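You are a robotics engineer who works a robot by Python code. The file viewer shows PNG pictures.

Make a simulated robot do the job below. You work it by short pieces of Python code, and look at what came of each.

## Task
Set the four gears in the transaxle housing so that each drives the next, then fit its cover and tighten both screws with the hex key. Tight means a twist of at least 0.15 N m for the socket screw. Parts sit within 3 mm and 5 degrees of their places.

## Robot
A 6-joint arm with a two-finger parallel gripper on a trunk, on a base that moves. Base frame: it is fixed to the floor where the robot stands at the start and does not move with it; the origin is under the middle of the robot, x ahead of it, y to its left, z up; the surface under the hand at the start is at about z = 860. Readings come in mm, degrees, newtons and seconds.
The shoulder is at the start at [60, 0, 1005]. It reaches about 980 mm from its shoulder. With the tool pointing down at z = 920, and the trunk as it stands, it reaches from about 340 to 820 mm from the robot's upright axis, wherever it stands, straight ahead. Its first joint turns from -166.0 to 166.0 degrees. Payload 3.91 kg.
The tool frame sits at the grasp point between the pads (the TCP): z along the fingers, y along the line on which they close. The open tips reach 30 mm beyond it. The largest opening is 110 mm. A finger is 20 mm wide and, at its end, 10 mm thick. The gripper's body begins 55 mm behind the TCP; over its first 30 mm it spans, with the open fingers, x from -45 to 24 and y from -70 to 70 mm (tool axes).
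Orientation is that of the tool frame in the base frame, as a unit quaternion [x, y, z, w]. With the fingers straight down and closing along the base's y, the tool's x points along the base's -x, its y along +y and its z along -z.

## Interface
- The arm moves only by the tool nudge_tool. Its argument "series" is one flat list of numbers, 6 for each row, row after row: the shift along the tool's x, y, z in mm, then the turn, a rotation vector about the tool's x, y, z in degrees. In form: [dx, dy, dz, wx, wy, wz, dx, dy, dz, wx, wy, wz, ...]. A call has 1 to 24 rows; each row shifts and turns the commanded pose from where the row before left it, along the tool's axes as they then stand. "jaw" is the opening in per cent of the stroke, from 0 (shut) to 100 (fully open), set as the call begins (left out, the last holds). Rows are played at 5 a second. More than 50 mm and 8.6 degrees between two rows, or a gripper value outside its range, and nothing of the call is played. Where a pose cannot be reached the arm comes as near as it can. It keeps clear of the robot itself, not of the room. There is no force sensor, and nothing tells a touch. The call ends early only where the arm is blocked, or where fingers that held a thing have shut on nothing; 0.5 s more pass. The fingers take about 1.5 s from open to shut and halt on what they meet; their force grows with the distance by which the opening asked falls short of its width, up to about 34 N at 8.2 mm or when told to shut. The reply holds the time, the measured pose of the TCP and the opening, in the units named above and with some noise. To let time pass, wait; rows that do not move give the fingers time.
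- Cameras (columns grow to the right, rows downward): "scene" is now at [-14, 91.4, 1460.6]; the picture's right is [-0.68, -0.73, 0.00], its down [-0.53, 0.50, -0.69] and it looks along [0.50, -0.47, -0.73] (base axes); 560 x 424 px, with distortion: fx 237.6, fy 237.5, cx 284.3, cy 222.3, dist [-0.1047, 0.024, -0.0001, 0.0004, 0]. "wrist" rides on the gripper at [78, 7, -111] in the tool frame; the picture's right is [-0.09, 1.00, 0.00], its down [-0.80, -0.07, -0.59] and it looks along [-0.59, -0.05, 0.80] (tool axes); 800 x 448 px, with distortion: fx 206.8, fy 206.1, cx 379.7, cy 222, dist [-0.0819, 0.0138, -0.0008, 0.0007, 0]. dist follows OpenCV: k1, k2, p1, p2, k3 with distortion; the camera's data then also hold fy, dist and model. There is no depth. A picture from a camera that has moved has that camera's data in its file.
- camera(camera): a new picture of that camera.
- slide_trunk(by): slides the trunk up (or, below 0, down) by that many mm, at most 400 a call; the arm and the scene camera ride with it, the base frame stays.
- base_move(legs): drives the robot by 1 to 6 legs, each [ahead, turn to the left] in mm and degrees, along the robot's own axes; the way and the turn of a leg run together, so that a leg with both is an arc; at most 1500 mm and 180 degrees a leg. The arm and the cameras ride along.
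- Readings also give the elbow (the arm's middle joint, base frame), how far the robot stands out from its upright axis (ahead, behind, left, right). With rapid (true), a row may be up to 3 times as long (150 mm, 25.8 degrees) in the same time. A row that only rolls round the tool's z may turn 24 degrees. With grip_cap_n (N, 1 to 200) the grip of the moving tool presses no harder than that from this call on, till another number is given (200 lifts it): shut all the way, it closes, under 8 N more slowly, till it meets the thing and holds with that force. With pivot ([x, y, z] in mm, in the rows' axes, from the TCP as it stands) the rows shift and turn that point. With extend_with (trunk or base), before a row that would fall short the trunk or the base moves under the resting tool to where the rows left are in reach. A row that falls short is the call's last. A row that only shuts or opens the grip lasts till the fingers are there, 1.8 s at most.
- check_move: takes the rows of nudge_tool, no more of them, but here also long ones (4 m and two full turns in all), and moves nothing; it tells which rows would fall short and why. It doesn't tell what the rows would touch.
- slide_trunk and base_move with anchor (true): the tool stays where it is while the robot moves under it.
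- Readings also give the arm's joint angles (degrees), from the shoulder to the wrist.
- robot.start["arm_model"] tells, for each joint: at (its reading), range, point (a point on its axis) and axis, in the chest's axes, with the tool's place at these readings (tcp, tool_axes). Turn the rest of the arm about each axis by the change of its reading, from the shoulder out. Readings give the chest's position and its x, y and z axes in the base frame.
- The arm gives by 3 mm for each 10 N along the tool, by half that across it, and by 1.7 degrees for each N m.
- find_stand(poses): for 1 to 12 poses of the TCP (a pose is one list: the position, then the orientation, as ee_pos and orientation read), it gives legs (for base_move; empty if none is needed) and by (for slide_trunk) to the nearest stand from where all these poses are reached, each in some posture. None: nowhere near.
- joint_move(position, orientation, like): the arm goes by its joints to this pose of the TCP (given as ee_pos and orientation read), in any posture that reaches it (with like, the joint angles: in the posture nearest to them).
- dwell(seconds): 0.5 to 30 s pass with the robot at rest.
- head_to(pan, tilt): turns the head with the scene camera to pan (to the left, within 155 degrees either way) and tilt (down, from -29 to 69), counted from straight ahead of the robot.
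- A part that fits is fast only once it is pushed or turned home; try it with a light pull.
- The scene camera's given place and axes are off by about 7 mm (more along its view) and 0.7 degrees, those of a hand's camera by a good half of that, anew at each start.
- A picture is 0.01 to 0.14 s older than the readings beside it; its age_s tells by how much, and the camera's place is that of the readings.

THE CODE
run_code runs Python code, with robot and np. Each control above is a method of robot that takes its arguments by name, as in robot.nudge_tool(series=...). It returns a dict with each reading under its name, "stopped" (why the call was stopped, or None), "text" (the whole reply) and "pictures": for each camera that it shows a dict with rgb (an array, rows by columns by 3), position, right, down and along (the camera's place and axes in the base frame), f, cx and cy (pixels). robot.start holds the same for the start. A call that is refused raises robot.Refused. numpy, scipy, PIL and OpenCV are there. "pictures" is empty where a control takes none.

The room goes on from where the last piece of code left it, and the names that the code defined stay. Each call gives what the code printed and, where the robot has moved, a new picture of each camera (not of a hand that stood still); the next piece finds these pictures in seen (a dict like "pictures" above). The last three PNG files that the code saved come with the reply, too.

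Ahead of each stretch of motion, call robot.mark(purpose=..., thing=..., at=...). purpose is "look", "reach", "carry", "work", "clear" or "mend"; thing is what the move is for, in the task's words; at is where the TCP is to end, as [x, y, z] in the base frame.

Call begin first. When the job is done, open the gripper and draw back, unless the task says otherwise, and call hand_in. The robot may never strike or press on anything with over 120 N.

Request:
begin()

```text
The code runs in /workdir/runs/start0.
clock: 0.0
ee_pos: [307.8, -299.6, 1194.4]
orientation: [0.0, 1.0, 0.0, 0.0]
opening: 109.9
joint angles: [50.5, -3.0, 0.0, 99.9, 0.0, 83.1, -50.5]
elbow: [73.9, -12.6, 1404.5]
trunk travel left (down, up): [-430.0, 180.0]
robot x, y, heading: [1.2, -2.9, 0.4]
stands out: [362.0, 260.0, 263.0, 370.0]
chest position: [-1.2, 0.0, 1005.3]
chest axes: [[1.0, 0.0001, 0.0], [-0.0001, 1.0, 0.0], [0.0, 0.0, 1.0]]
head pan, tilt: [-43.2, 46.5]
at 0 s; pictures: scene, wrist
```

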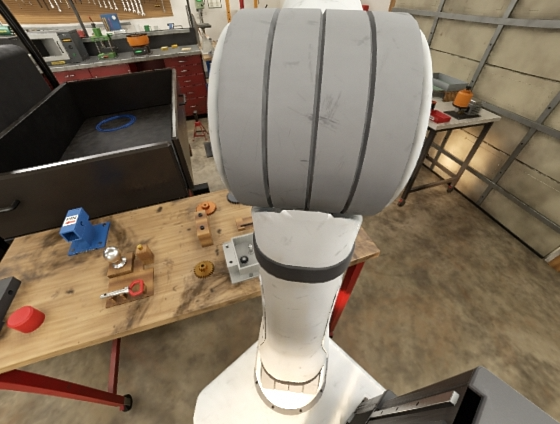

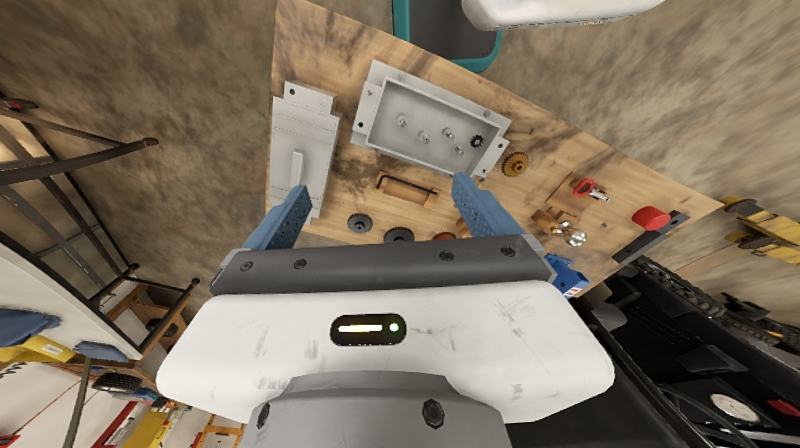

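```python
import cv2, json
from PIL import Image
s=robot.start
print({k:v for k,v in s.items() if k not in('pictures',)})
for c,p in s['pictures'].items():
    print(c,{k:v for k,v in p.items() if k!='rgb'})
def save(rgb,name,box=None,k=3):
    im=Image.fromarray(rgb)
    if box: im=im.crop(box)
    im=im.resize((int(im.width*k),int(im.height*k)),Image.LANCZOS); im.save(name)
save(s['pictures']['wrist']['rgb'],'w.png',(250,30,650,270),4)
save(s['pictures']['scene']['rgb'],'s.png',(40,170,400,330),4)
```

```text
{'stopped': None, 'text': 'clock: 0.0\nee_pos: [307.8, -299.6, 1194.4]\norientation: [0.0, 1.0, 0.0, 0.0]\nopening: 109.9\njoint angles: [50.5, -3.0, 0.0, 99.9, 0.0, 83.1, -50.5]\nelbow: [73.9, -12.6, 1404.5]\ntrunk travel left (down, up): [-430.0, 180.0]\nrobot x, y, heading: [1.2, -2.9, 0.4]\nstands out: [362.0, 260.0, 263.0, 370.0]\nchest position: [-1.2, 0.0, 1005.3]\nchest axes: [[1.0, 0.0001, 0.0], [-0.0001, 1.0, 0.0], [0.0, 0.0, 1.0]]\nhead pan, tilt: [-43.2, 46.5]', 'clock': 0.0, 'ee_pos': [307.8, -299.6, 1194.4], 'orientation': [0.0, 1.0, 0.0, 0.0], 'opening': 109.9, 'joint angles': [50.5, -3.0, 0.0, 99.9, 0.0, 83.1, -50.5], 'elbow': [73.9, -12.6, 1404.5], 'trunk travel left (down, up)': [-430.0, 180.0], 'robot x, y, heading': [1.2, -2.9, 0.4], 'stands out': [362.0, 260.0, 263.0, 370.0], 'chest position': [-1.2, 0.0, 1005.3], 'chest axes': [[1.0, 0.0001, 0.0], [-0.0001, 1.0, 0.0], [0.0, 0.0, 1.0]], 'head pan, tilt': [-43.2, 46.5], 'arm_model': {'at': [50.51, -3.0, 0.0, 99.87, 0.0, 83.13, -50.51], 'range': [[-164.0, 164.0], [-84.0, 118.0], [0.0, 0.0], [2.0, 147.0], [-164.0, 164.0], [-115.0, 115.0], [-172.0, 172.0]], 'point': [[60.0, 0.0, -159.8], [60.0, 0.0, 0.2], [56.0, 4.8, 120.0], [70.7, -13.0, 401.6], [148.3, -107.2, 425.0], [307.1, -300.0, 394.9], [307.1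, -300.0, 324.9]], 'axis': [[0.0, 0.0, -1.0], [0.7718, 0.6359, 0.0], [0.0, 0.0, 0.0], [0.7718, 0.6359, 0.0], [0.6313, -0.7662, -0.1196], [0.7718, 0.6359, 0.0], [-0.0001, 0.0, -1.0]], 'slides': [False, False, False, False, False, False, False], 'tcp': [307.1, -300.0, 189.9], 'tool_axes': [[-1.0, 0.0, 0.0001], [0.0, 1.0, 0.0], [-0.0001, 0.0, -1.0]]}}
scene {'position': array([ -14. ,   91.4, 1460.6]), 'right': array([-0.6846, -0.7289,  0.    ]), 'down': array([-0.5288,  0.4967, -0.6882]), 'along': array([ 0.5017, -0.4712, -0.7255]), 'f': 237.6, 'cx': 284.3, 'cy': 222.3, 'fy': 237.5, 'dist': array([-1.047e-01,  2.400e-02, -1.000e-04,  4.000e-04,  0.000e+00]), 'model': 'radial', 'age_s': 0.029}
wrist {'position': array([ 228.7, -292.9, 1304.3]), 'right': array([ 8.700e-02,  9.962e-01, -7.000e-04]), 'down': array([ 0.8007, -0.0695,  0.595 ]), 'along': array([ 0.5927, -0.0523, -0.8038]), 'f': 206.8, 'cx': 379.7, 'cy': 222.0, 'fy': 206.1, 'dist': array([-0.0819,  0.0138, -0.0008,  0.0007,  0.    ]), 'model': 'radial', 'age_s': 0.038}
at 0 s; pictures: w.png, s.png
```

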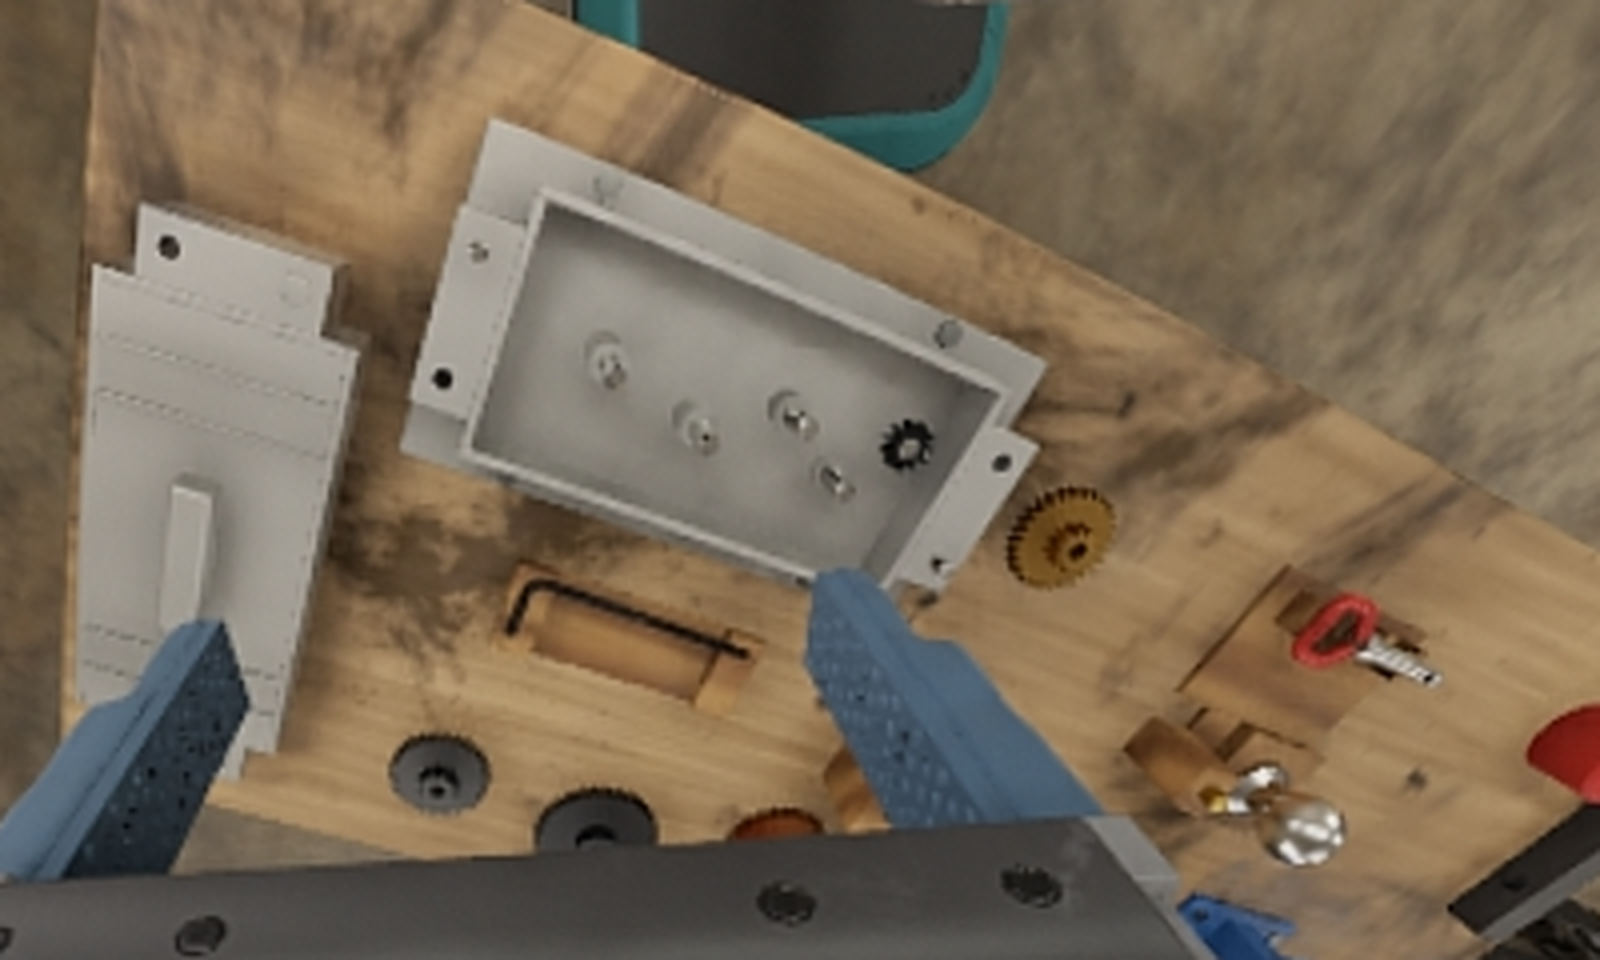

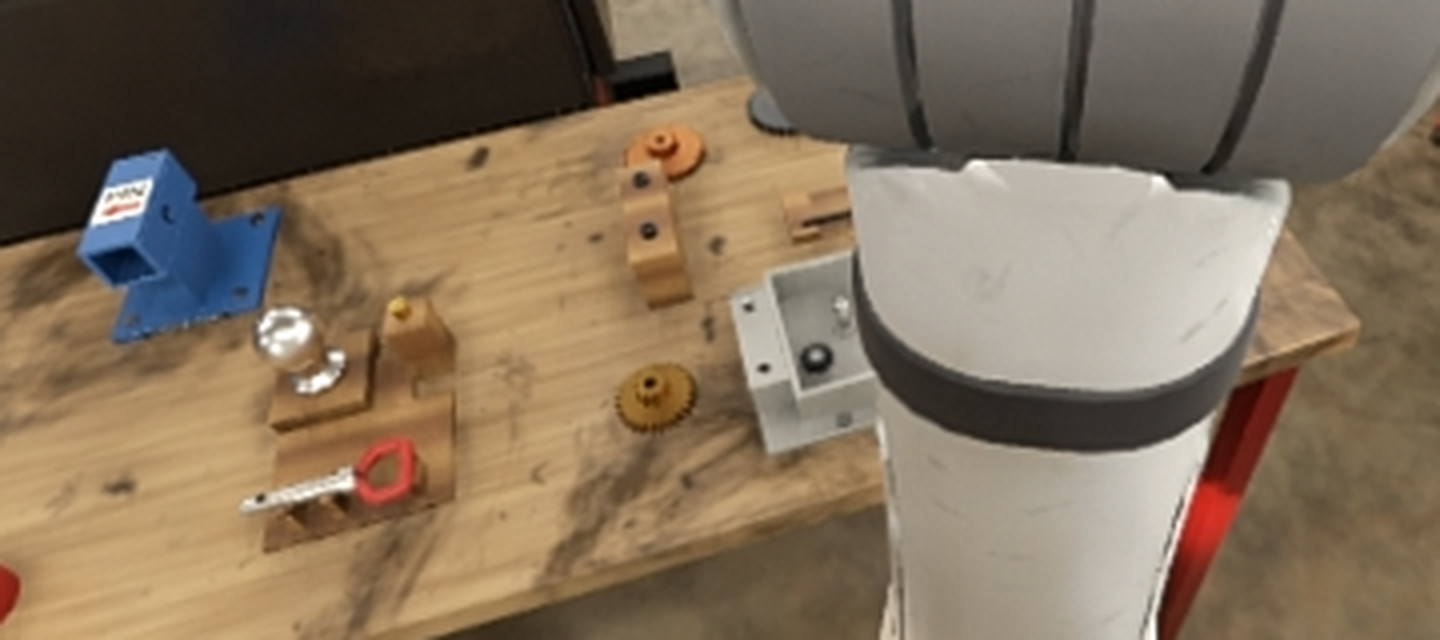

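```python
from scipy.spatial.transform import Rotation as Rot
def Kof(p): return np.array([[p['f'],0,p['cx']],[0,p['fy'],p['cy']],[0,0,1.]])
def Rof(p):
    R=np.array([p['right'],p['down'],p['along']]).T
    u,_,vt=np.linalg.svd(R); return u@vt
def ray(p,uv):
    uv=np.array(uv,float).reshape(-1,1,2)
    n=cv2.undistortPointsIter(uv,Kof(p),np.array(p['dist']),None,None,(3,100,1e-9)).reshape(-1,2)
    d=np.c_[n,np.ones(len(n))]@Rof(p).T
    return d/np.linalg.norm(d,axis=1)[:,None]
def bp(p,uv,z):
    d=ray(p,uv); o=np.array(p['position']); 
    return (o+d*((z-o[2])/d[:,2])[:,None]).squeeze()
def proj(p,X):
    X=np.array(X,float).reshape(-1,3); c=(X-p['position'])@Rof(p)
    x=c[:,0]/c[:,2]; y=c[:,1]/c[:,2]; k1,k2,p1,p2,k3=p['dist']; r2=x*x+y*y
    f=1+k1*r2+k2*r2*r2+k3*r2**3
    xd=x*f+2*p1*x*y+p2*(r2+2*x*x); yd=y*f+p1*(r2+2*y*y)+2*p2*x*y
    return np.c_[p['f']*xd+p['cx'],p['fy']*yd+p['cy']].squeeze()
def tri(obs):
    A=np.zeros((3,3));b=np.zeros(3)
    for p,uv in obs:
        d=ray(p,uv)[0]; M=np.eye(3)-np.outer(d,d); A+=M; b+=M@np.array(p['position'])
    X=np.linalg.solve(A,b)
    return X,[np.round(proj(p,X)-uv,1) for p,uv in obs]
def ortho(p,c,half,z,res=0.5,name=None,ang=0,grid=20):
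    # picture: up = +x, left = +y (turned by ang)
    n=int(2*half/res); a=(np.arange(n)-(n-1)/2)*res
    U,V=np.meshgrid(a,a); ca,sa=np.cos(np.radians(ang)),np.sin(np.radians(ang))
    lx,ly=-V,-U
    X=np.c_[(c[0]+ca*lx-sa*ly).ravel(),(c[1]+sa*lx+ca*ly).ravel(),np.full(n*n,z)]
    uv=proj(p,X).astype(np.float32)
    im=cv2.remap(p['rgb'],uv[:,0].reshape(n,n),uv[:,1].reshape(n,n),cv2.INTER_CUBIC)
    if grid and ang==0:
        im=im.copy()
        for x in np.arange(np.ceil((c[0]-half)/grid)*grid,c[0]+half,grid):
            r=int(round((c[0]-x)/res+(n-1)/2)); cv2.line(im,(0,r),(12,r),(255,255,0),1); cv2.putText(im,str(int(x)),(14,r+4),0,0.4,(255,255,0),1)
            for y in np.arange(np.ceil((c[1]-half)/grid)*grid,c[1]+half,grid):
                q=int(round((c[1]-y)/res+(n-1)/2)); cv2.circle(im,(q,r),1,(0,255,255),-1)
        for y in np.arange(np.ceil((c[1]-half)/grid)*grid,c[1]+half,grid):
            q=int(round((c[1]-y)/res+(n-1)/2)); cv2.line(im,(q,0),(q,12),(255,255,0),1); cv2.putText(im,str(int(y)),(q-14,24),0,0.4,(255,255,0),1)
    if name: Image.fromarray(im).save(name)
    return im
W0=s['pictures']['wrist']; S0=s['pictures']['scene']
ortho(W0,(370,-250),330,860,0.6,'o1.png',grid=50);ortho(S0,(370,-250),330,860,0.6,'o2.png',grid=50);
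```

```text
at 0 s; pictures: o1.png, o2.png
```

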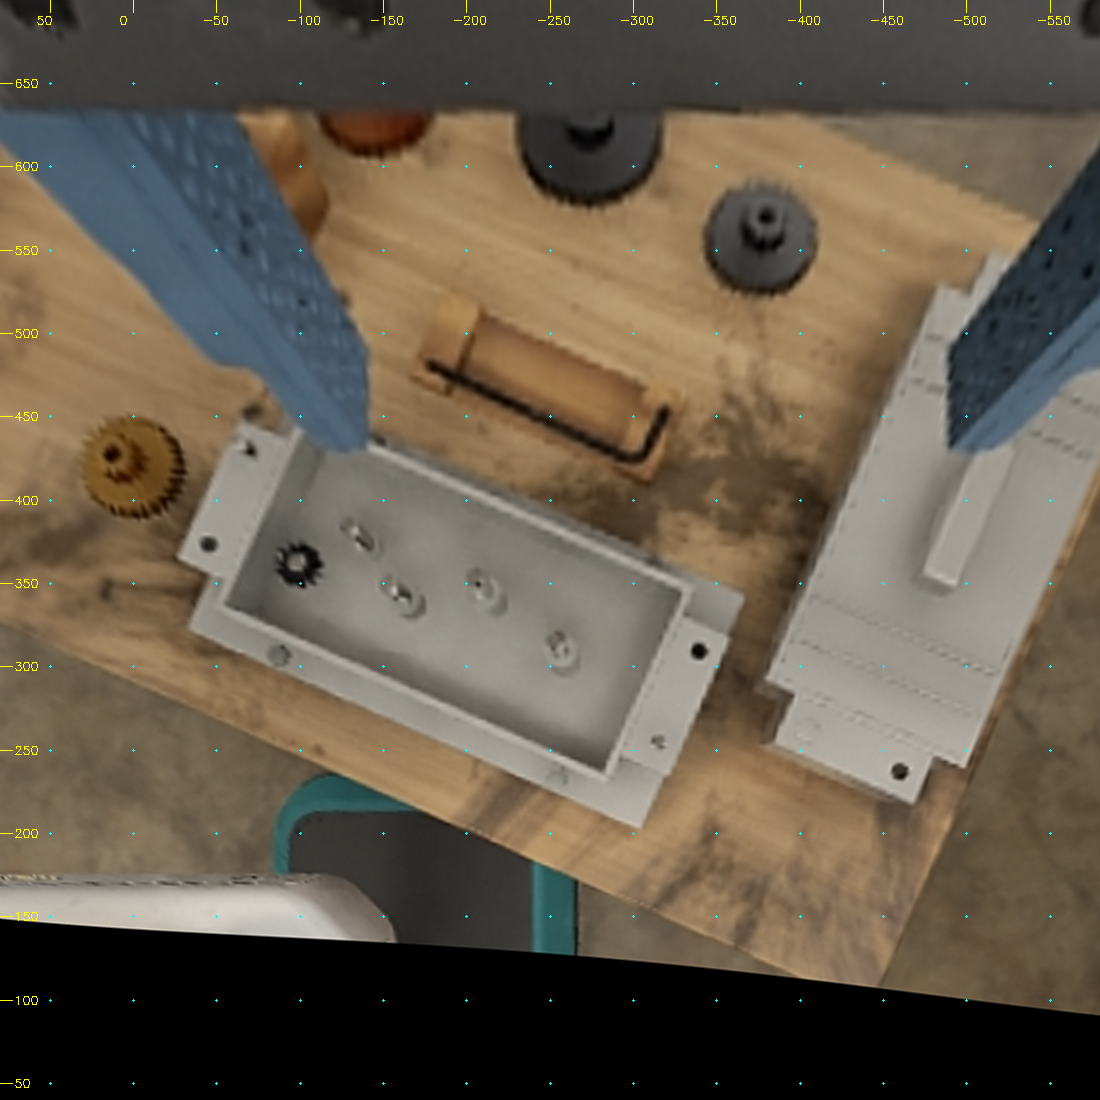

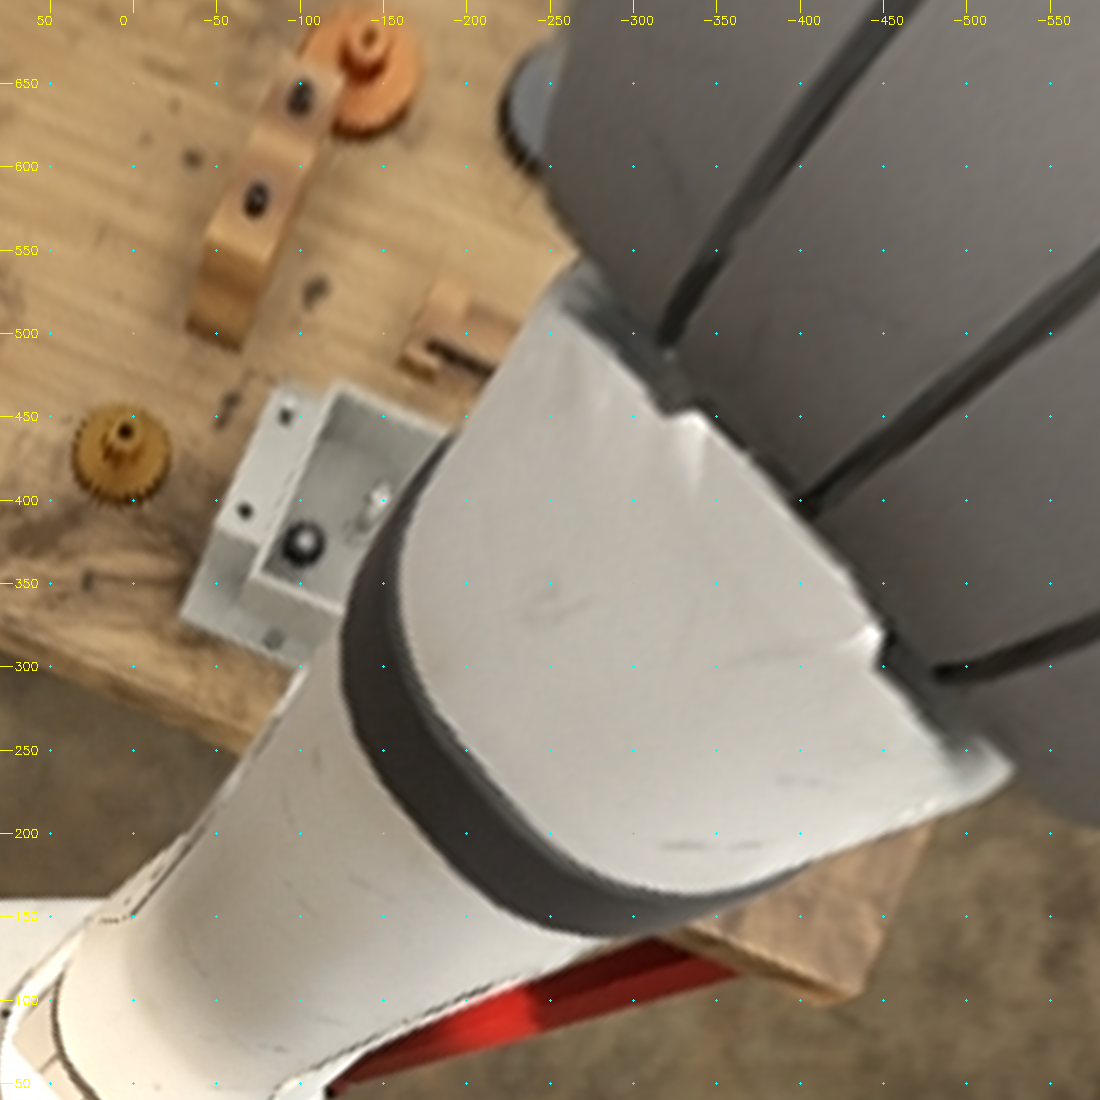

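```python
rs=[robot.camera(camera='wrist') for i in range(8)]
print(rs[0]['text']); print(rs[0].keys())
for r in rs:
    p=r['pictures']['wrist']; print(r.get('clock'),r.get('ee_pos'),r.get('orientation'),r.get('joint angles'),p['position'],p['right'],p['along'])
a=np.array([r['pictures']['wrist']['rgb'] for r in rs]).astype(float); print(a.std(0).mean())
```

```text
taken
dict_keys(['stopped', 'text', 'taken', 'pictures'])
None None None None [ 228.7 -292.9 1304.3] [ 8.700e-02  9.962e-01 -7.000e-04] [ 0.5927 -0.0523 -0.8038]
None None None None [ 228.7 -292.9 1304.3] [ 8.700e-02  9.962e-01 -7.000e-04] [ 0.5927 -0.0523 -0.8038]
None None None None [ 228.7 -292.9 1304.3] [ 8.700e-02  9.962e-01 -7.000e-04] [ 0.5927 -0.0523 -0.8038]
None None None None [ 228.7 -292.9 1304.3] [ 8.700e-02  9.962e-01 -7.000e-04] [ 0.5927 -0.0523 -0.8038]
None None None None [ 228.7 -292.9 1304.3] [ 8.700e-02  9.962e-01 -7.000e-04] [ 0.5927 -0.0523 -0.8038]
None None None None [ 228.7 -292.9 1304.3] [ 8.700e-02  9.962e-01 -7.000e-04] [ 0.5927 -0.0523 -0.8038]
None None None None [ 228.7 -292.9 1304.3] [ 8.700e-02  9.962e-01 -7.000e-04] [ 0.5927 -0.0523 -0.8038]
None None None None [ 228.7 -292.9 1304.3] [ 8.700e-02  9.962e-01 -7.000e-04] [ 0.5927 -0.0523 -0.8038]
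2.497581437151523
at 0 s; pictures: none, as the robot has not moved
```

```python
R0=np.diag([-1.,1,-1])
def Rz(a): return Rot.from_euler('z',a,degrees=True).as_matrix()
def Rdown(yaw,pitch=0): return Rz(yaw)@R0@Rot.from_euler('y',pitch,degrees=True).as_matrix()
cmd={'p':np.array([307.3,-299.8,1194.4]),'R':R0.copy()}
LOG=[]; PICS=[]
def rows_to(wps,step=40,rstep=8,ease=True,start=None,rollstep=None):
    p,R=(cmd['p'].copy(),cmd['R'].copy()) if start is None else start
    rows=[]
    for wp in wps:
        q=np.array(wp[0],float); Q=R if wp[1] is None else wp[1]
        st=wp[2] if len(wp)>2 else step
        rv=Rot.from_matrix(R.T@Q).as_rotvec(degrees=True)
        n=int(max(1,np.ceil(np.linalg.norm(q-p)/st-1e-6),np.ceil(np.linalg.norm(rv)/rstep-1e-6)))
        p0,Ra=p.copy(),R.copy()
        for i in range(1,n+1):
            pi=p0+(q-p0)*i/n; Ri=Ra@Rot.from_rotvec(rv*i/n,degrees=True).as_matrix()
            rows.append((np.r_[R.T@(pi-p),Rot.from_matrix(R.T@Ri).as_rotvec(degrees=True)],pi,Ri)); p,R=pi,Ri
    return rows
def report(r,quiet=False):
    global last
    last=r
    Rm=Rot.from_quat(r['orientation']).as_matrix()
    e=np.array(r['ee_pos'])-cmd['p']; er=Rot.from_matrix(Rm@cmd['R'].T).as_rotvec(degrees=True)
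    LOG.append(dict(t=r['clock'],cp=cmd['p'].copy(),cR=cmd['R'].copy(),p=np.array(r['ee_pos']),R=Rm,q=r['joint angles'],o=r['opening'],chest=r['chest position']))
    if not quiet: print('t',r['clock'],'cmd',cmd['p'].round(1),'err',e.round(1),'rot',er.round(2),'open',r['opening'],'q',r['joint angles'],'STOP '+str(r['stopped']) if r['stopped'] else '')
    return e,er
def play(rows,quiet=False,**kw):
    for i in range(0,len(rows),24):
        ch=rows[i:i+24]
        r=robot.nudge_tool(series=[float(round(x,4)) for row in ch for x in row[0]],**kw)
        cmd['p'],cmd['R']=ch[-1][1].copy(),ch[-1][2].copy()
        report(r,quiet)
        if r['stopped']: print(r['text']); break
    return r
def go(*wps,step=40,rstep=8,quiet=False,**kw): return play(rows_to(wps,step,rstep),quiet,**kw)
def chk(*wps,start=None):
    rows=rows_to(wps,150,25,start=start)
    r=robot.check_move(series=[float(round(x,4)) for row in rows for x in row[0]]); print(r['text'])
def snap(cam='wrist',n=6,tag=None):
    ps=[robot.camera(camera=cam)['pictures'][cam] for i in range(n)]
    p=dict(ps[-1]); p['rgb']=np.mean([q['rgb'] for q in ps],0).round().astype(np.uint8)
    p['cp']=cmd['p'].copy(); p['cR']=cmd['R'].copy(); p['log']=LOG[-1] if LOG else None; p['cam']=cam; p['tag']=tag
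    PICS.append(p); return p
W0=snap(); S0=snap('scene')
YAW=-24
robot.mark(purpose='reach',thing='first gear',at=[425,3,905])
r=go(([405,-215,1095],Rdown(YAW)))
print(r['text'])
W1=snap(); S1=snap('scene'); print(W1['position'])
save(W1['rgb'],'w.png',(200,20,600,270),4)
```

```text
t 1.6 cmd [ 405. -215. 1095.] err [-0.9 -0.8 -1.3] rot [ 0.02  0.11 -0.01] open 109.9 q [32.1, 1.8, 0.0, 110.2, -0.1, 68.0, -8.0] 
clock: 1.6
ee_pos: [404.1, -215.8, 1093.7]
orientation: [0.208, 0.978, 0.0, -0.001]
opening: 109.9
joint angles: [32.1, 1.8, 0.0, 110.2, -0.1, 68.0, -8.0]
elbow: [103.7, -26.1, 1402.7]
joints allow a turn about the tool's z of: [180.0, -160.0]
trunk travel left (down, up): [-430.0, 180.0]
robot x, y, heading: [1.2, -2.9, 0.4]
stands out: [459.0, 260.0, 263.0, 285.0]
chest position: [-1.6, 0.1, 1005.3]
chest axes: [[1.0, 0.0, 0.0004], [0.0, 1.0, -0.0001], [-0.0004, 0.0001, 1.0]]
head pan, tilt: [-43.2, 46.5]
[ 335.9 -177.9 1205.8]
at 2 s; pictures: scene, wrist, w.png
```

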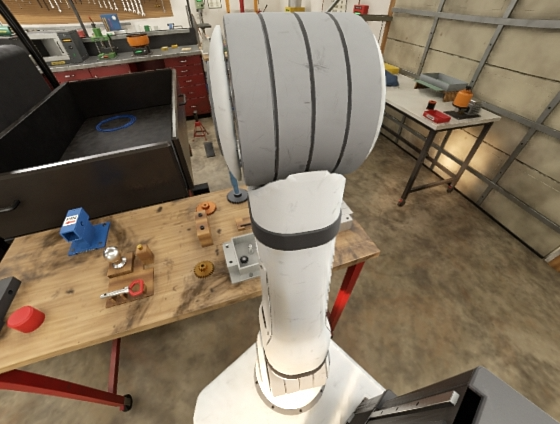

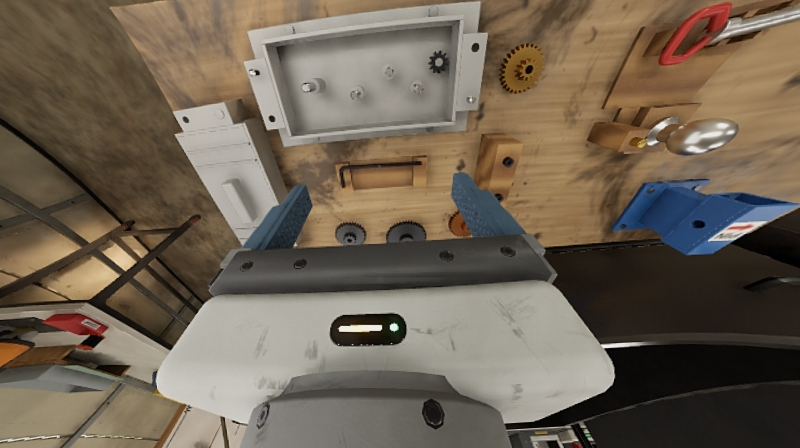

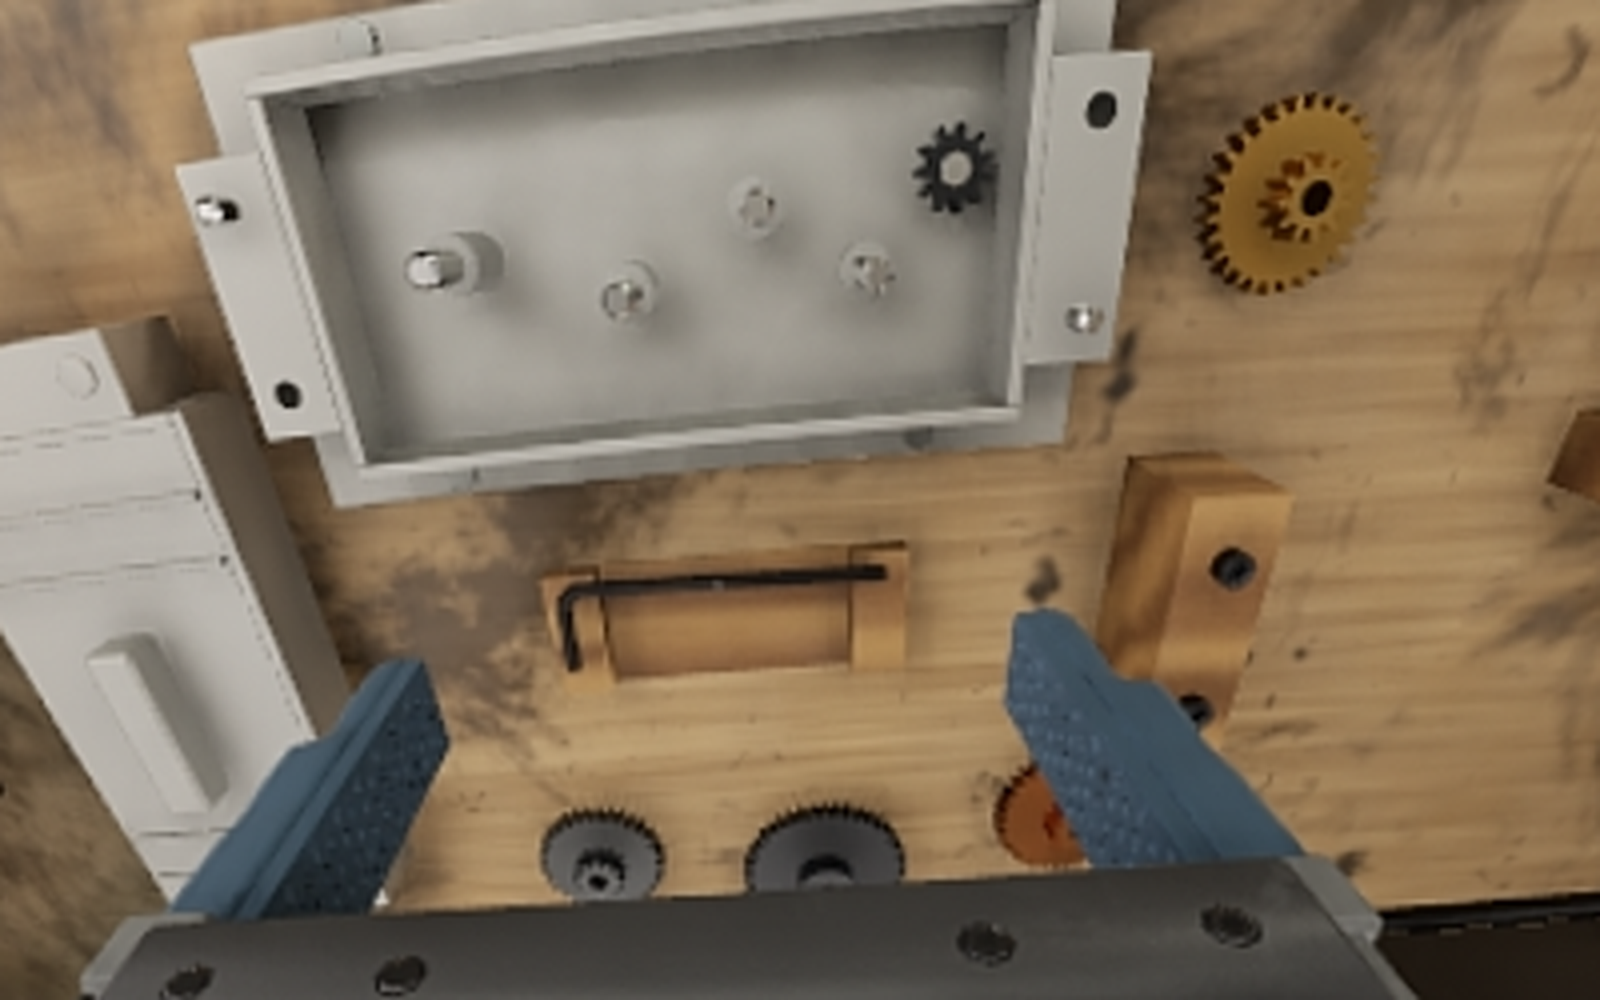

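```python
def crop(p,c,h,k=8,marks=None):
    x0,y0=int(round(c[0]-h)),int(round(c[1]-h))
    M=np.array([[k,0,-x0*k+(k-1)/2],[0,k,-y0*k+(k-1)/2]],float)
    im=cv2.warpAffine(p['rgb'],M,(2*h*k,2*h*k),flags=cv2.INTER_LANCZOS4)
    for u in range(int(np.ceil(x0/10))*10,x0+2*h,10):
        q=int((u-x0)*k+(k-1)/2); cv2.line(im,(q,0),(q,6),(255,255,0),1); cv2.putText(im,str(u),(q-10,17),0,0.35,(255,255,0),1)
    for v in range(int(np.ceil(y0/10))*10,y0+2*h,10):
        q=int((v-y0)*k+(k-1)/2); cv2.line(im,(0,q),(6,q),(255,255,0),1); cv2.putText(im,str(v),(8,q+4),0,0.35,(255,255,0),1)
    if marks is not None:
        for m in np.array(marks).reshape(-1,2):
            cv2.circle(im,(int(round((m[0]-x0)*k+(k-1)/2)),int(round((m[1]-y0)*k+(k-1)/2))),1,(0,255,0),-1)
    return im
def sheet(ims,name,cols=2):
    h=max(i.shape[0] for i in ims); w=max(i.shape[1] for i in ims); rows=(len(ims)+cols-1)//cols
    o=np.zeros((rows*h,cols*w,3),np.uint8)
    for n,i in enumerate(ims): o[n//cols*h:n//cols*h+i.shape[0],n%cols*w:n%cols*w+i.shape[1]]=i
    Image.fromarray(o).save(name)
f0=lambda x,y:(250+(x+.5)/4-.5,30+(y+.5)/4-.5); f1=lambda x,y:(200+(x+.5)/4-.5,20+(y+.5)/4-.5)
pts={'holeA':((1002,462),(1100,109)),'holeB':((442,378),(288,394)),'pin':((908,446),(955,168)),'brass':((1078,550),(1316,198)),
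'c1':((543,192),(251,96)),'c2':((463,455),(358,474)),'dowA':((939,567),(1084,319)),'dowB':((477,251),(208,210)),'fl1':((493,119),(190,46)),'fl2':((402,449),(337,507)),
'p1':((838,485),(875,275)),'p2':((799,422),(757,205)),'p3':((703,438),(622,299)),'p4':((611,374),(427,270)),'keyend':((749,655),(886,572)),'keyshort':((511,634),(574,668)),'handle':((173,487),(88,657)),'cov':((359,351),(180,412))}
for k,(a,b) in pts.items():
    X,e=tri([(W0,f0(*a)),(W1,f1(*b))]); print(k,X.round(1),e)
sheet([ortho(W1,c,55,868,0.22,grid=10) for c in [(420,0),(550,-377),(615,-273),(635,-145)]],'g.png')
```

```text
holeA [363.7 -60.7 888. ] [array([ 0., -0.]), array([-0. ,  0.1])]
holeB [ 303.2 -336.3  891.2] [array([ 0. , -0.1]), array([0. , 0.1])]
pin [ 359.1 -101.5  866.6] [array([ 0.1, -0.1]), array([-0.1,  0.2])]
brass [425.   10.2 863.8] [array([ 0., -0.]), array([-0.,  0.])]
c1 [ 233.2 -284.5  890.9] [array([-0.2,  0.3]), array([-0. , -0.5])]
c2 [ 337.6 -330.3  898.2] [array([ 0.1, -0.1]), array([0. , 0.2])]
dowA [418.9 -82.6 888.3] [array([ 0.1, -0.1]), array([-0.1,  0.2])]
dowB [ 251.5 -313.4  903.6] [array([ 0.1, -0.2]), array([0. , 0.3])]
fl1 [ 203.3 -303.   860.5] [array([ 0.1, -0.1]), array([0. , 0.1])]
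fl2 [ 342.6 -365.8  859.8] [array([-0.1,  0.3]), array([-0. , -0.4])]
p1 [ 374.8 -139.1  874.5] [array([ 0., -0.]), array([-0. ,  0.1])]
p2 [ 337.4 -166.1  886.9] [array([ 0.3, -0.3]), array([-0.2,  0.7])]
p3 [ 338.5 -216.   900.9] [array([-0.,  0.]), array([ 0., -0.])]
p4 [ 302.5 -260.1  920. ] [array([ 0.1, -0.2]), array([-0. ,  0.3])]
keyend [ 478.2 -177.6  867.4] [array([-0.1,  0.3]), array([ 0. , -0.5])]
keyshort [ 451.2 -318.2  868.9] [array([-0.1,  0.2]), array([-0. , -0.2])]
handle [ 333.3 -467.6  916.4] [array([ 0.1, -0.3]), array([0.1, 0.3])]
cov [ 287.1 -371.8  896.9] [array([-0. ,  0.1]), array([-0. , -0.1])]
at 2 s; pictures: g.png
```

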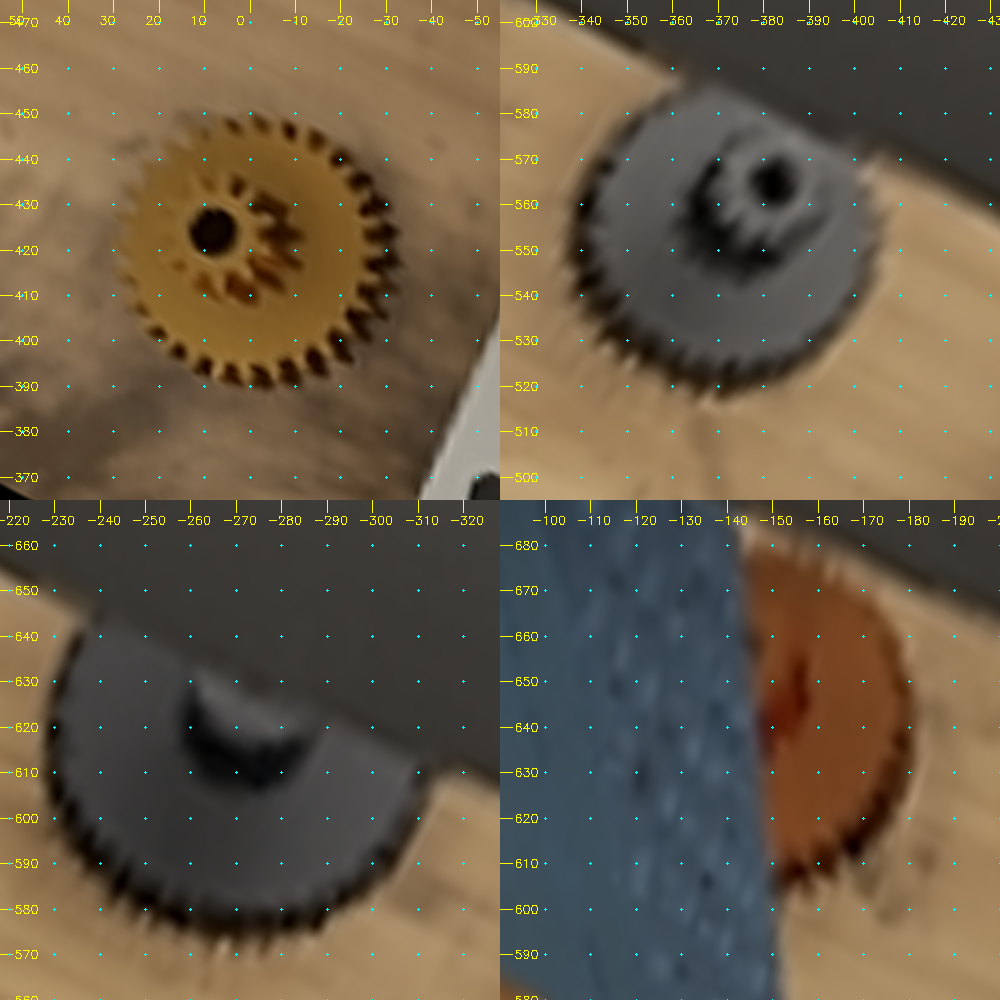

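```python
r=go(([414,-110,1015],Rdown(YAW)),jaw=70)
W2=snap(); S2=snap('scene')
r=go(([420,-3,945],Rdown(YAW)),jaw=42)
W3=snap(); S3=snap('scene')
save(W2['rgb'],'w2.png',(150,0,550,250),4)
save(W3['rgb'],'w3.png',(100,0,500,250),4)
save(S3['rgb'],'s3.png',(160,160,400,310),6)
```

```text
t 2.8 cmd [ 414. -110. 1015.] err [ 1.2 -1.2 -1.1] rot [ 0.02  0.11 -0.01] open 76.7 q [17.3, 1.7, 0.0, 123.8, -0.1, 54.7, 6.9] 
t 4.1 cmd [420.  -3. 945.] err [ 1.1 -1.5 -0.4] rot [-0.18  0.27 -0.01] open 45.9 q [0.5, 6.7, 0.0, 130.9, -0.2, 42.6, 23.7]
at 4 s; pictures: scene, wrist, w2.png, w3.png, s3.png
```

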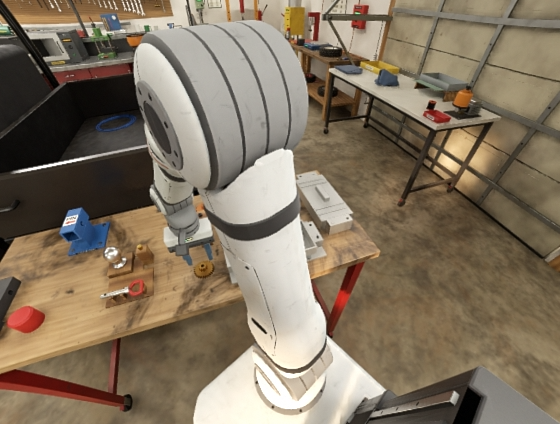

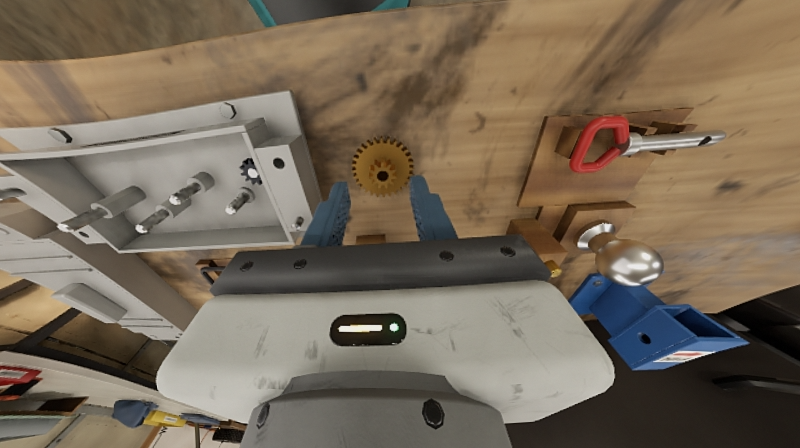

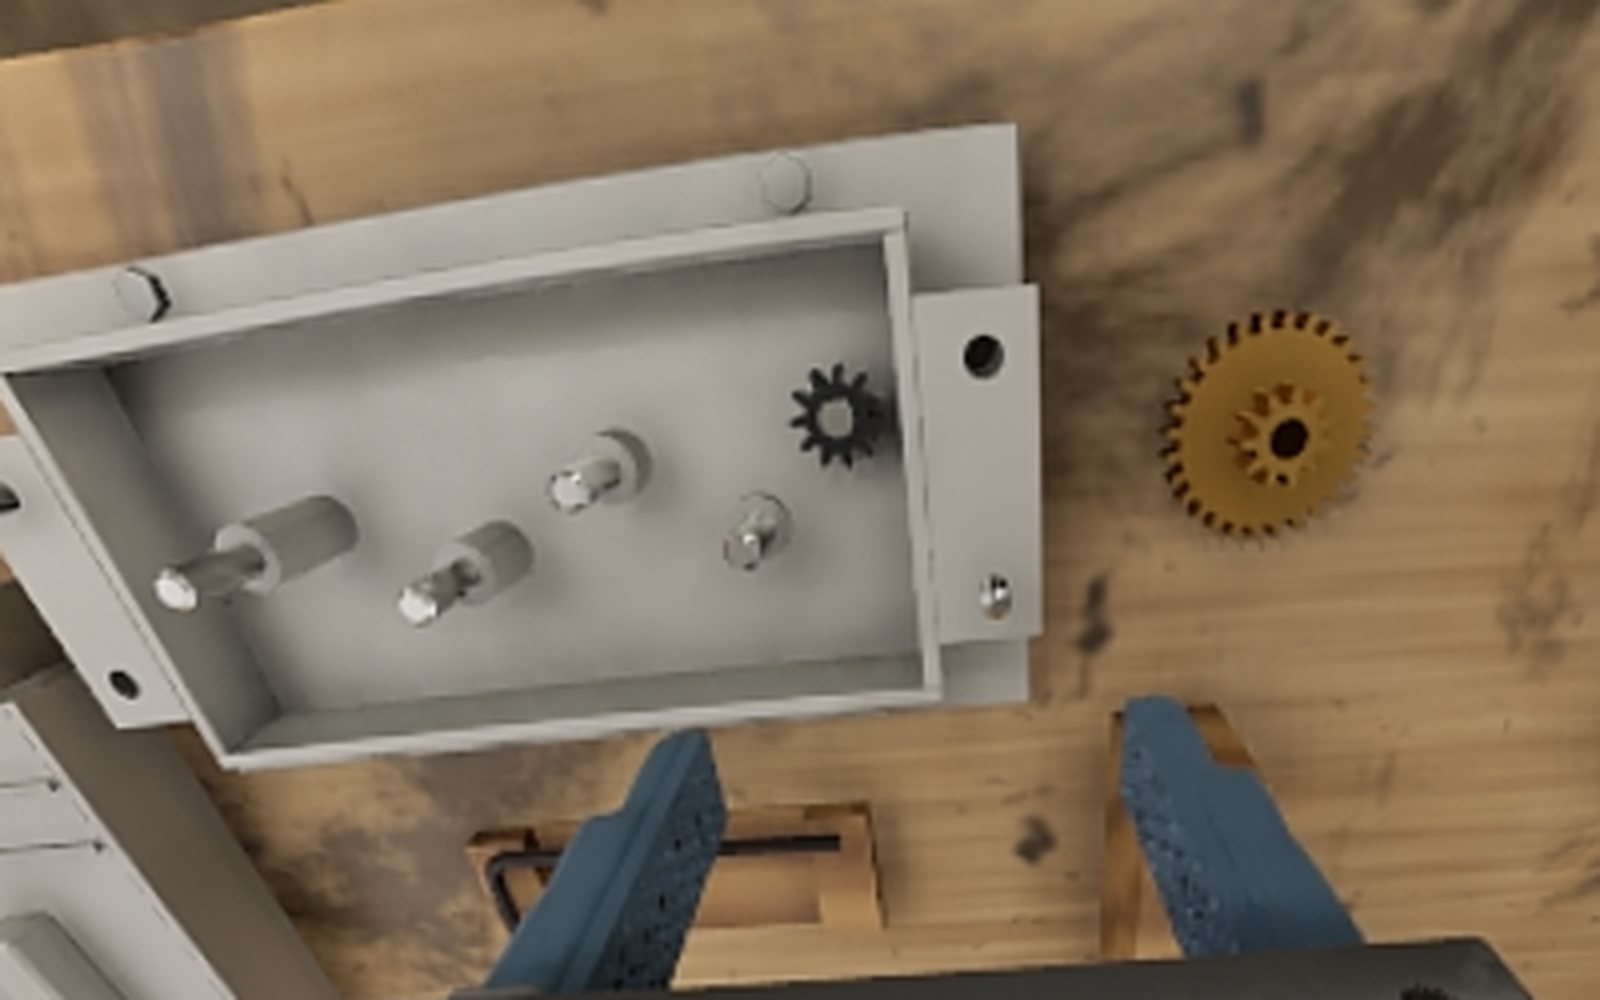

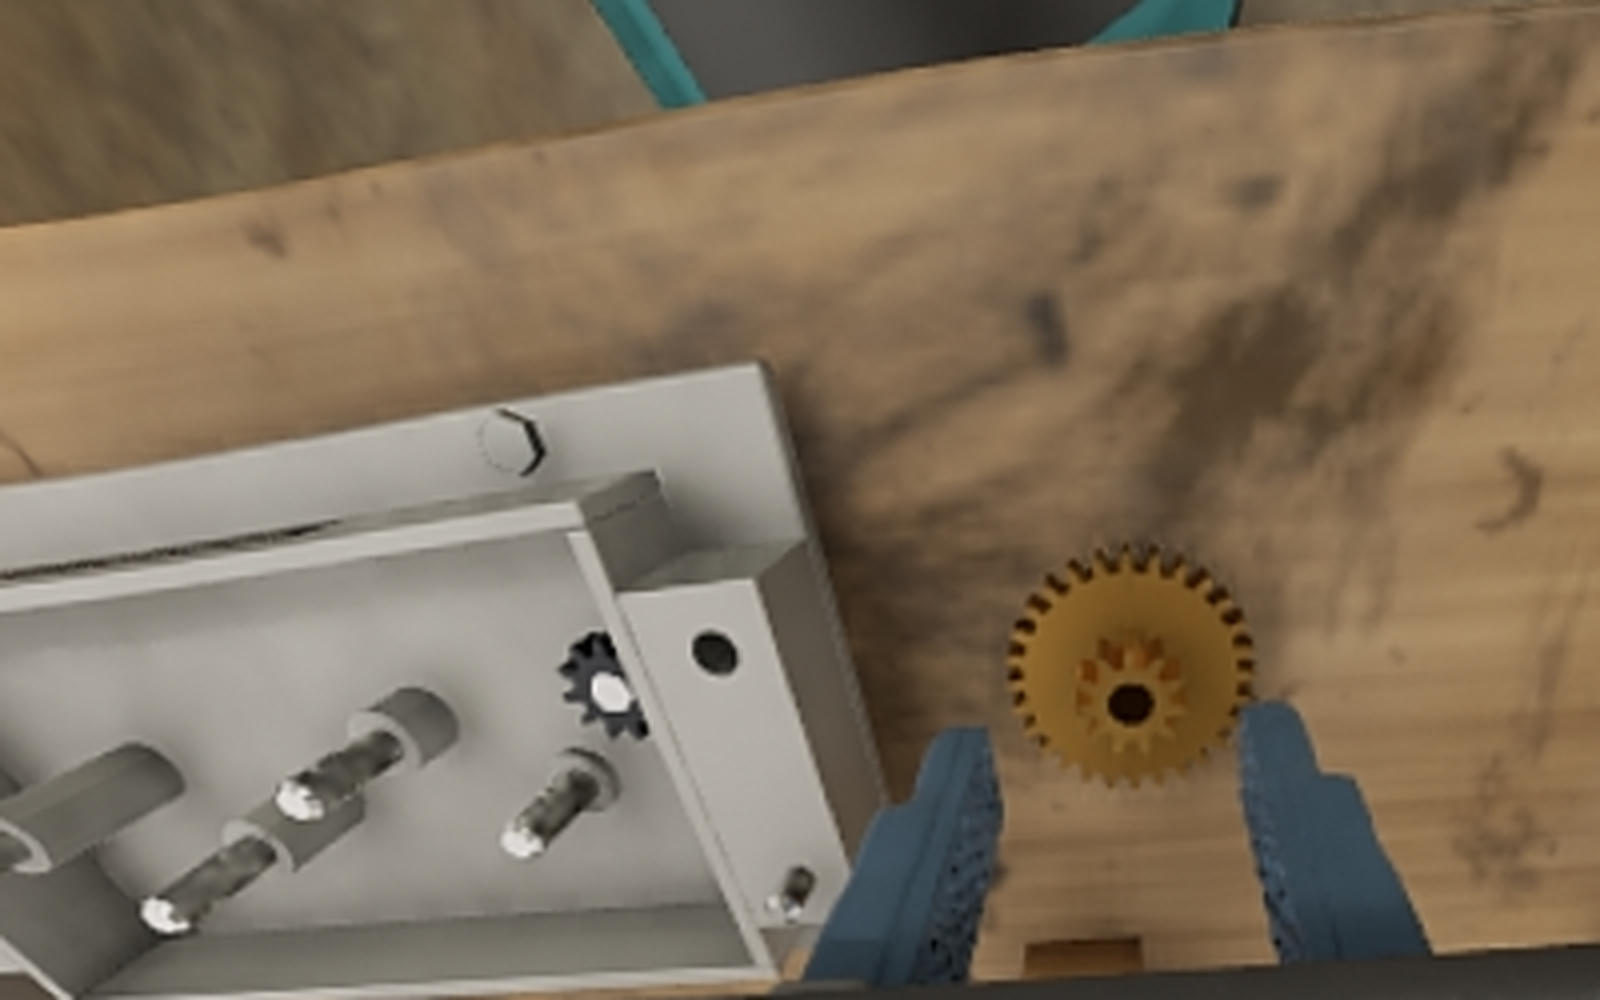

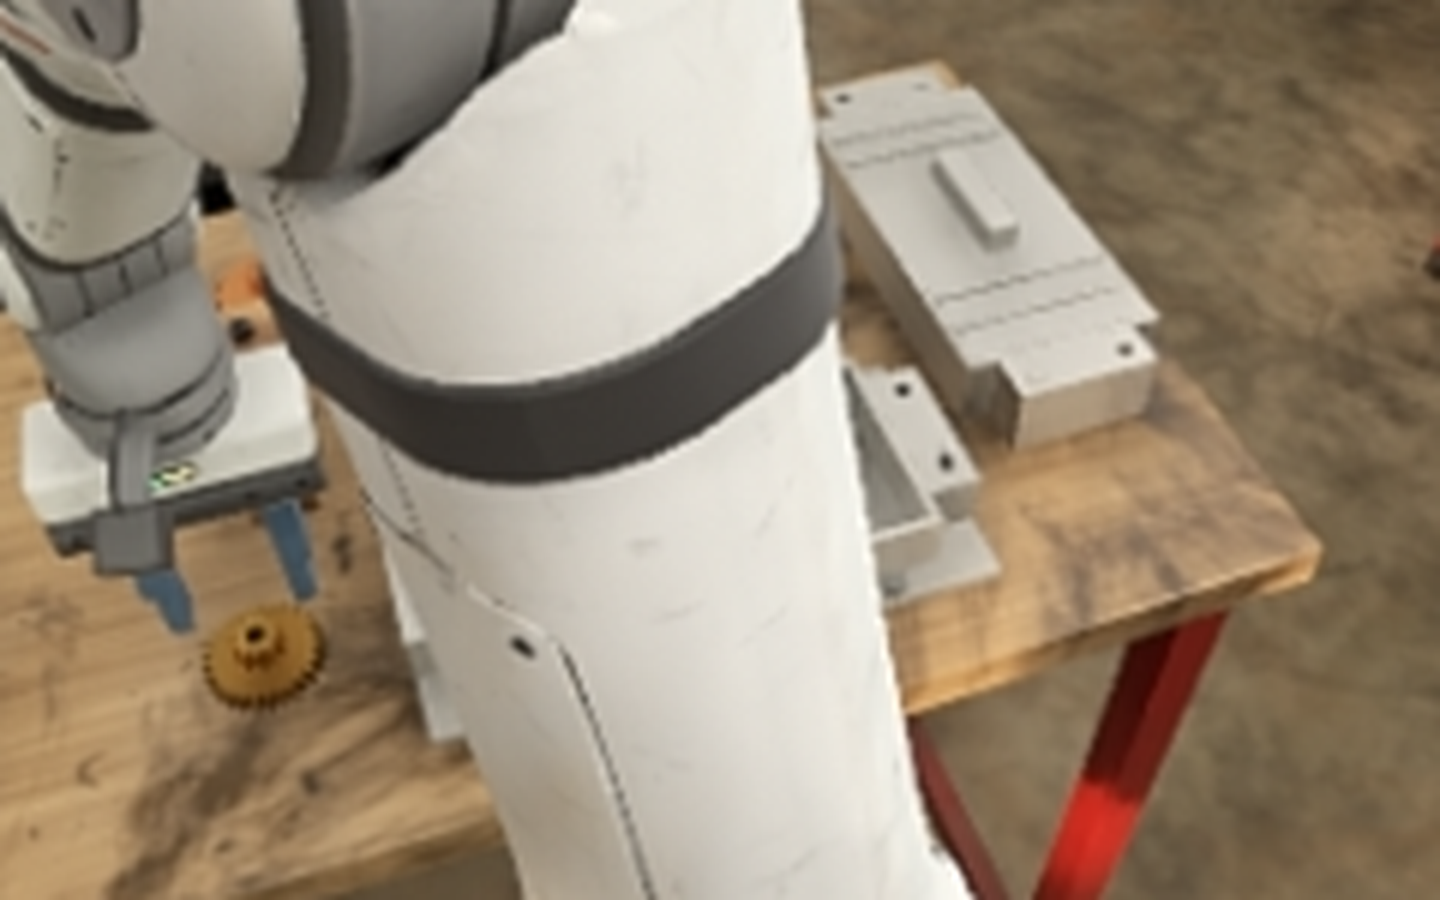

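```python
from scipy.optimize import least_squares
from scipy import ndimage as ndi
WS=[W0,W1,W2,W3]
for w in WS:
    w['pos0']=np.array(w['position']).copy(); w['R0']=Rof(w)
    L=w['log']
    if L: print((L['R'].T@(w['pos0']-L['p'])).round(1),(w['cR'].T@(w['pos0']-w['cp'])).round(1), Rot.from_matrix(L['R'].T@w['R0']).as_rotvec(degrees=True).round(2))
print(Rot.from_matrix(R0.T@W0['R0']).as_rotvec(degrees=True).round(2))
def woodmask(p):
    hsv=cv2.cvtColor(cv2.GaussianBlur(p['rgb'],(0,0),1),cv2.COLOR_RGB2HSV).astype(int)
    rgb=cv2.GaussianBlur(p['rgb'],(0,0),1).astype(int)
    m=(rgb[...,0]-rgb[...,2]>12)&(hsv[...,0]>6)&(hsv[...,0]<22)&(hsv[...,1]<150)&(hsv[...,1]>35)
    m[236:]=False
    return m
# table frame: u along the housing's short axis (away), v along its long axis (left)
def T2B(u,v): return (Rz(-24)@np.array([u,v,0]))[:2]
def B2T(p): return (Rz(24)@np.array([p[0],p[1],0]))[:2]
def orthoT(p,z,res=1.0,img=None,U=(260,720),V=(-400,450)):
    u=np.arange(U[1],U[0],-res); v=np.arange(V[1],V[0],-res); VV,UU=np.meshgrid(v,u)
    X=np.c_[UU.ravel(),VV.ravel(),np.full(UU.size,z)]@Rz(-24).T
    c=(X-p['position'])@Rof(p); uv=proj(p,X).astype(np.float32)
    uv[(c[:,2]<1)|(np.hypot(c[:,0],c[:,1])>2.3*c[:,2])]=-100
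    return cv2.remap(p['rgb'] if img is None else img,uv[:,0].reshape(UU.shape),uv[:,1].reshape(UU.shape),cv2.INTER_CUBIC if img is None else cv2.INTER_NEAREST)
sheet([(orthoT(w,850)*(0.4+0.6*orthoT(w,850,img=woodmask(w).astype(np.uint8))[...,None])).astype(np.uint8) for w in WS],'m.png')
```

```text
[  77.9    6.8 -112. ] [  78.2    5.8 -110.8] [-27.66 -30.29  91.53]
[  77.7    7.  -111.7] [  75.9    6.5 -110.7] [-27.54 -30.18  91.52]
[  79.8    6.8 -112.2] [  77.8    6.4 -112. ] [-27.81 -30.18  91.56]
[-27.61 -30.19  91.42]
at 4 s; pictures: m.png
```

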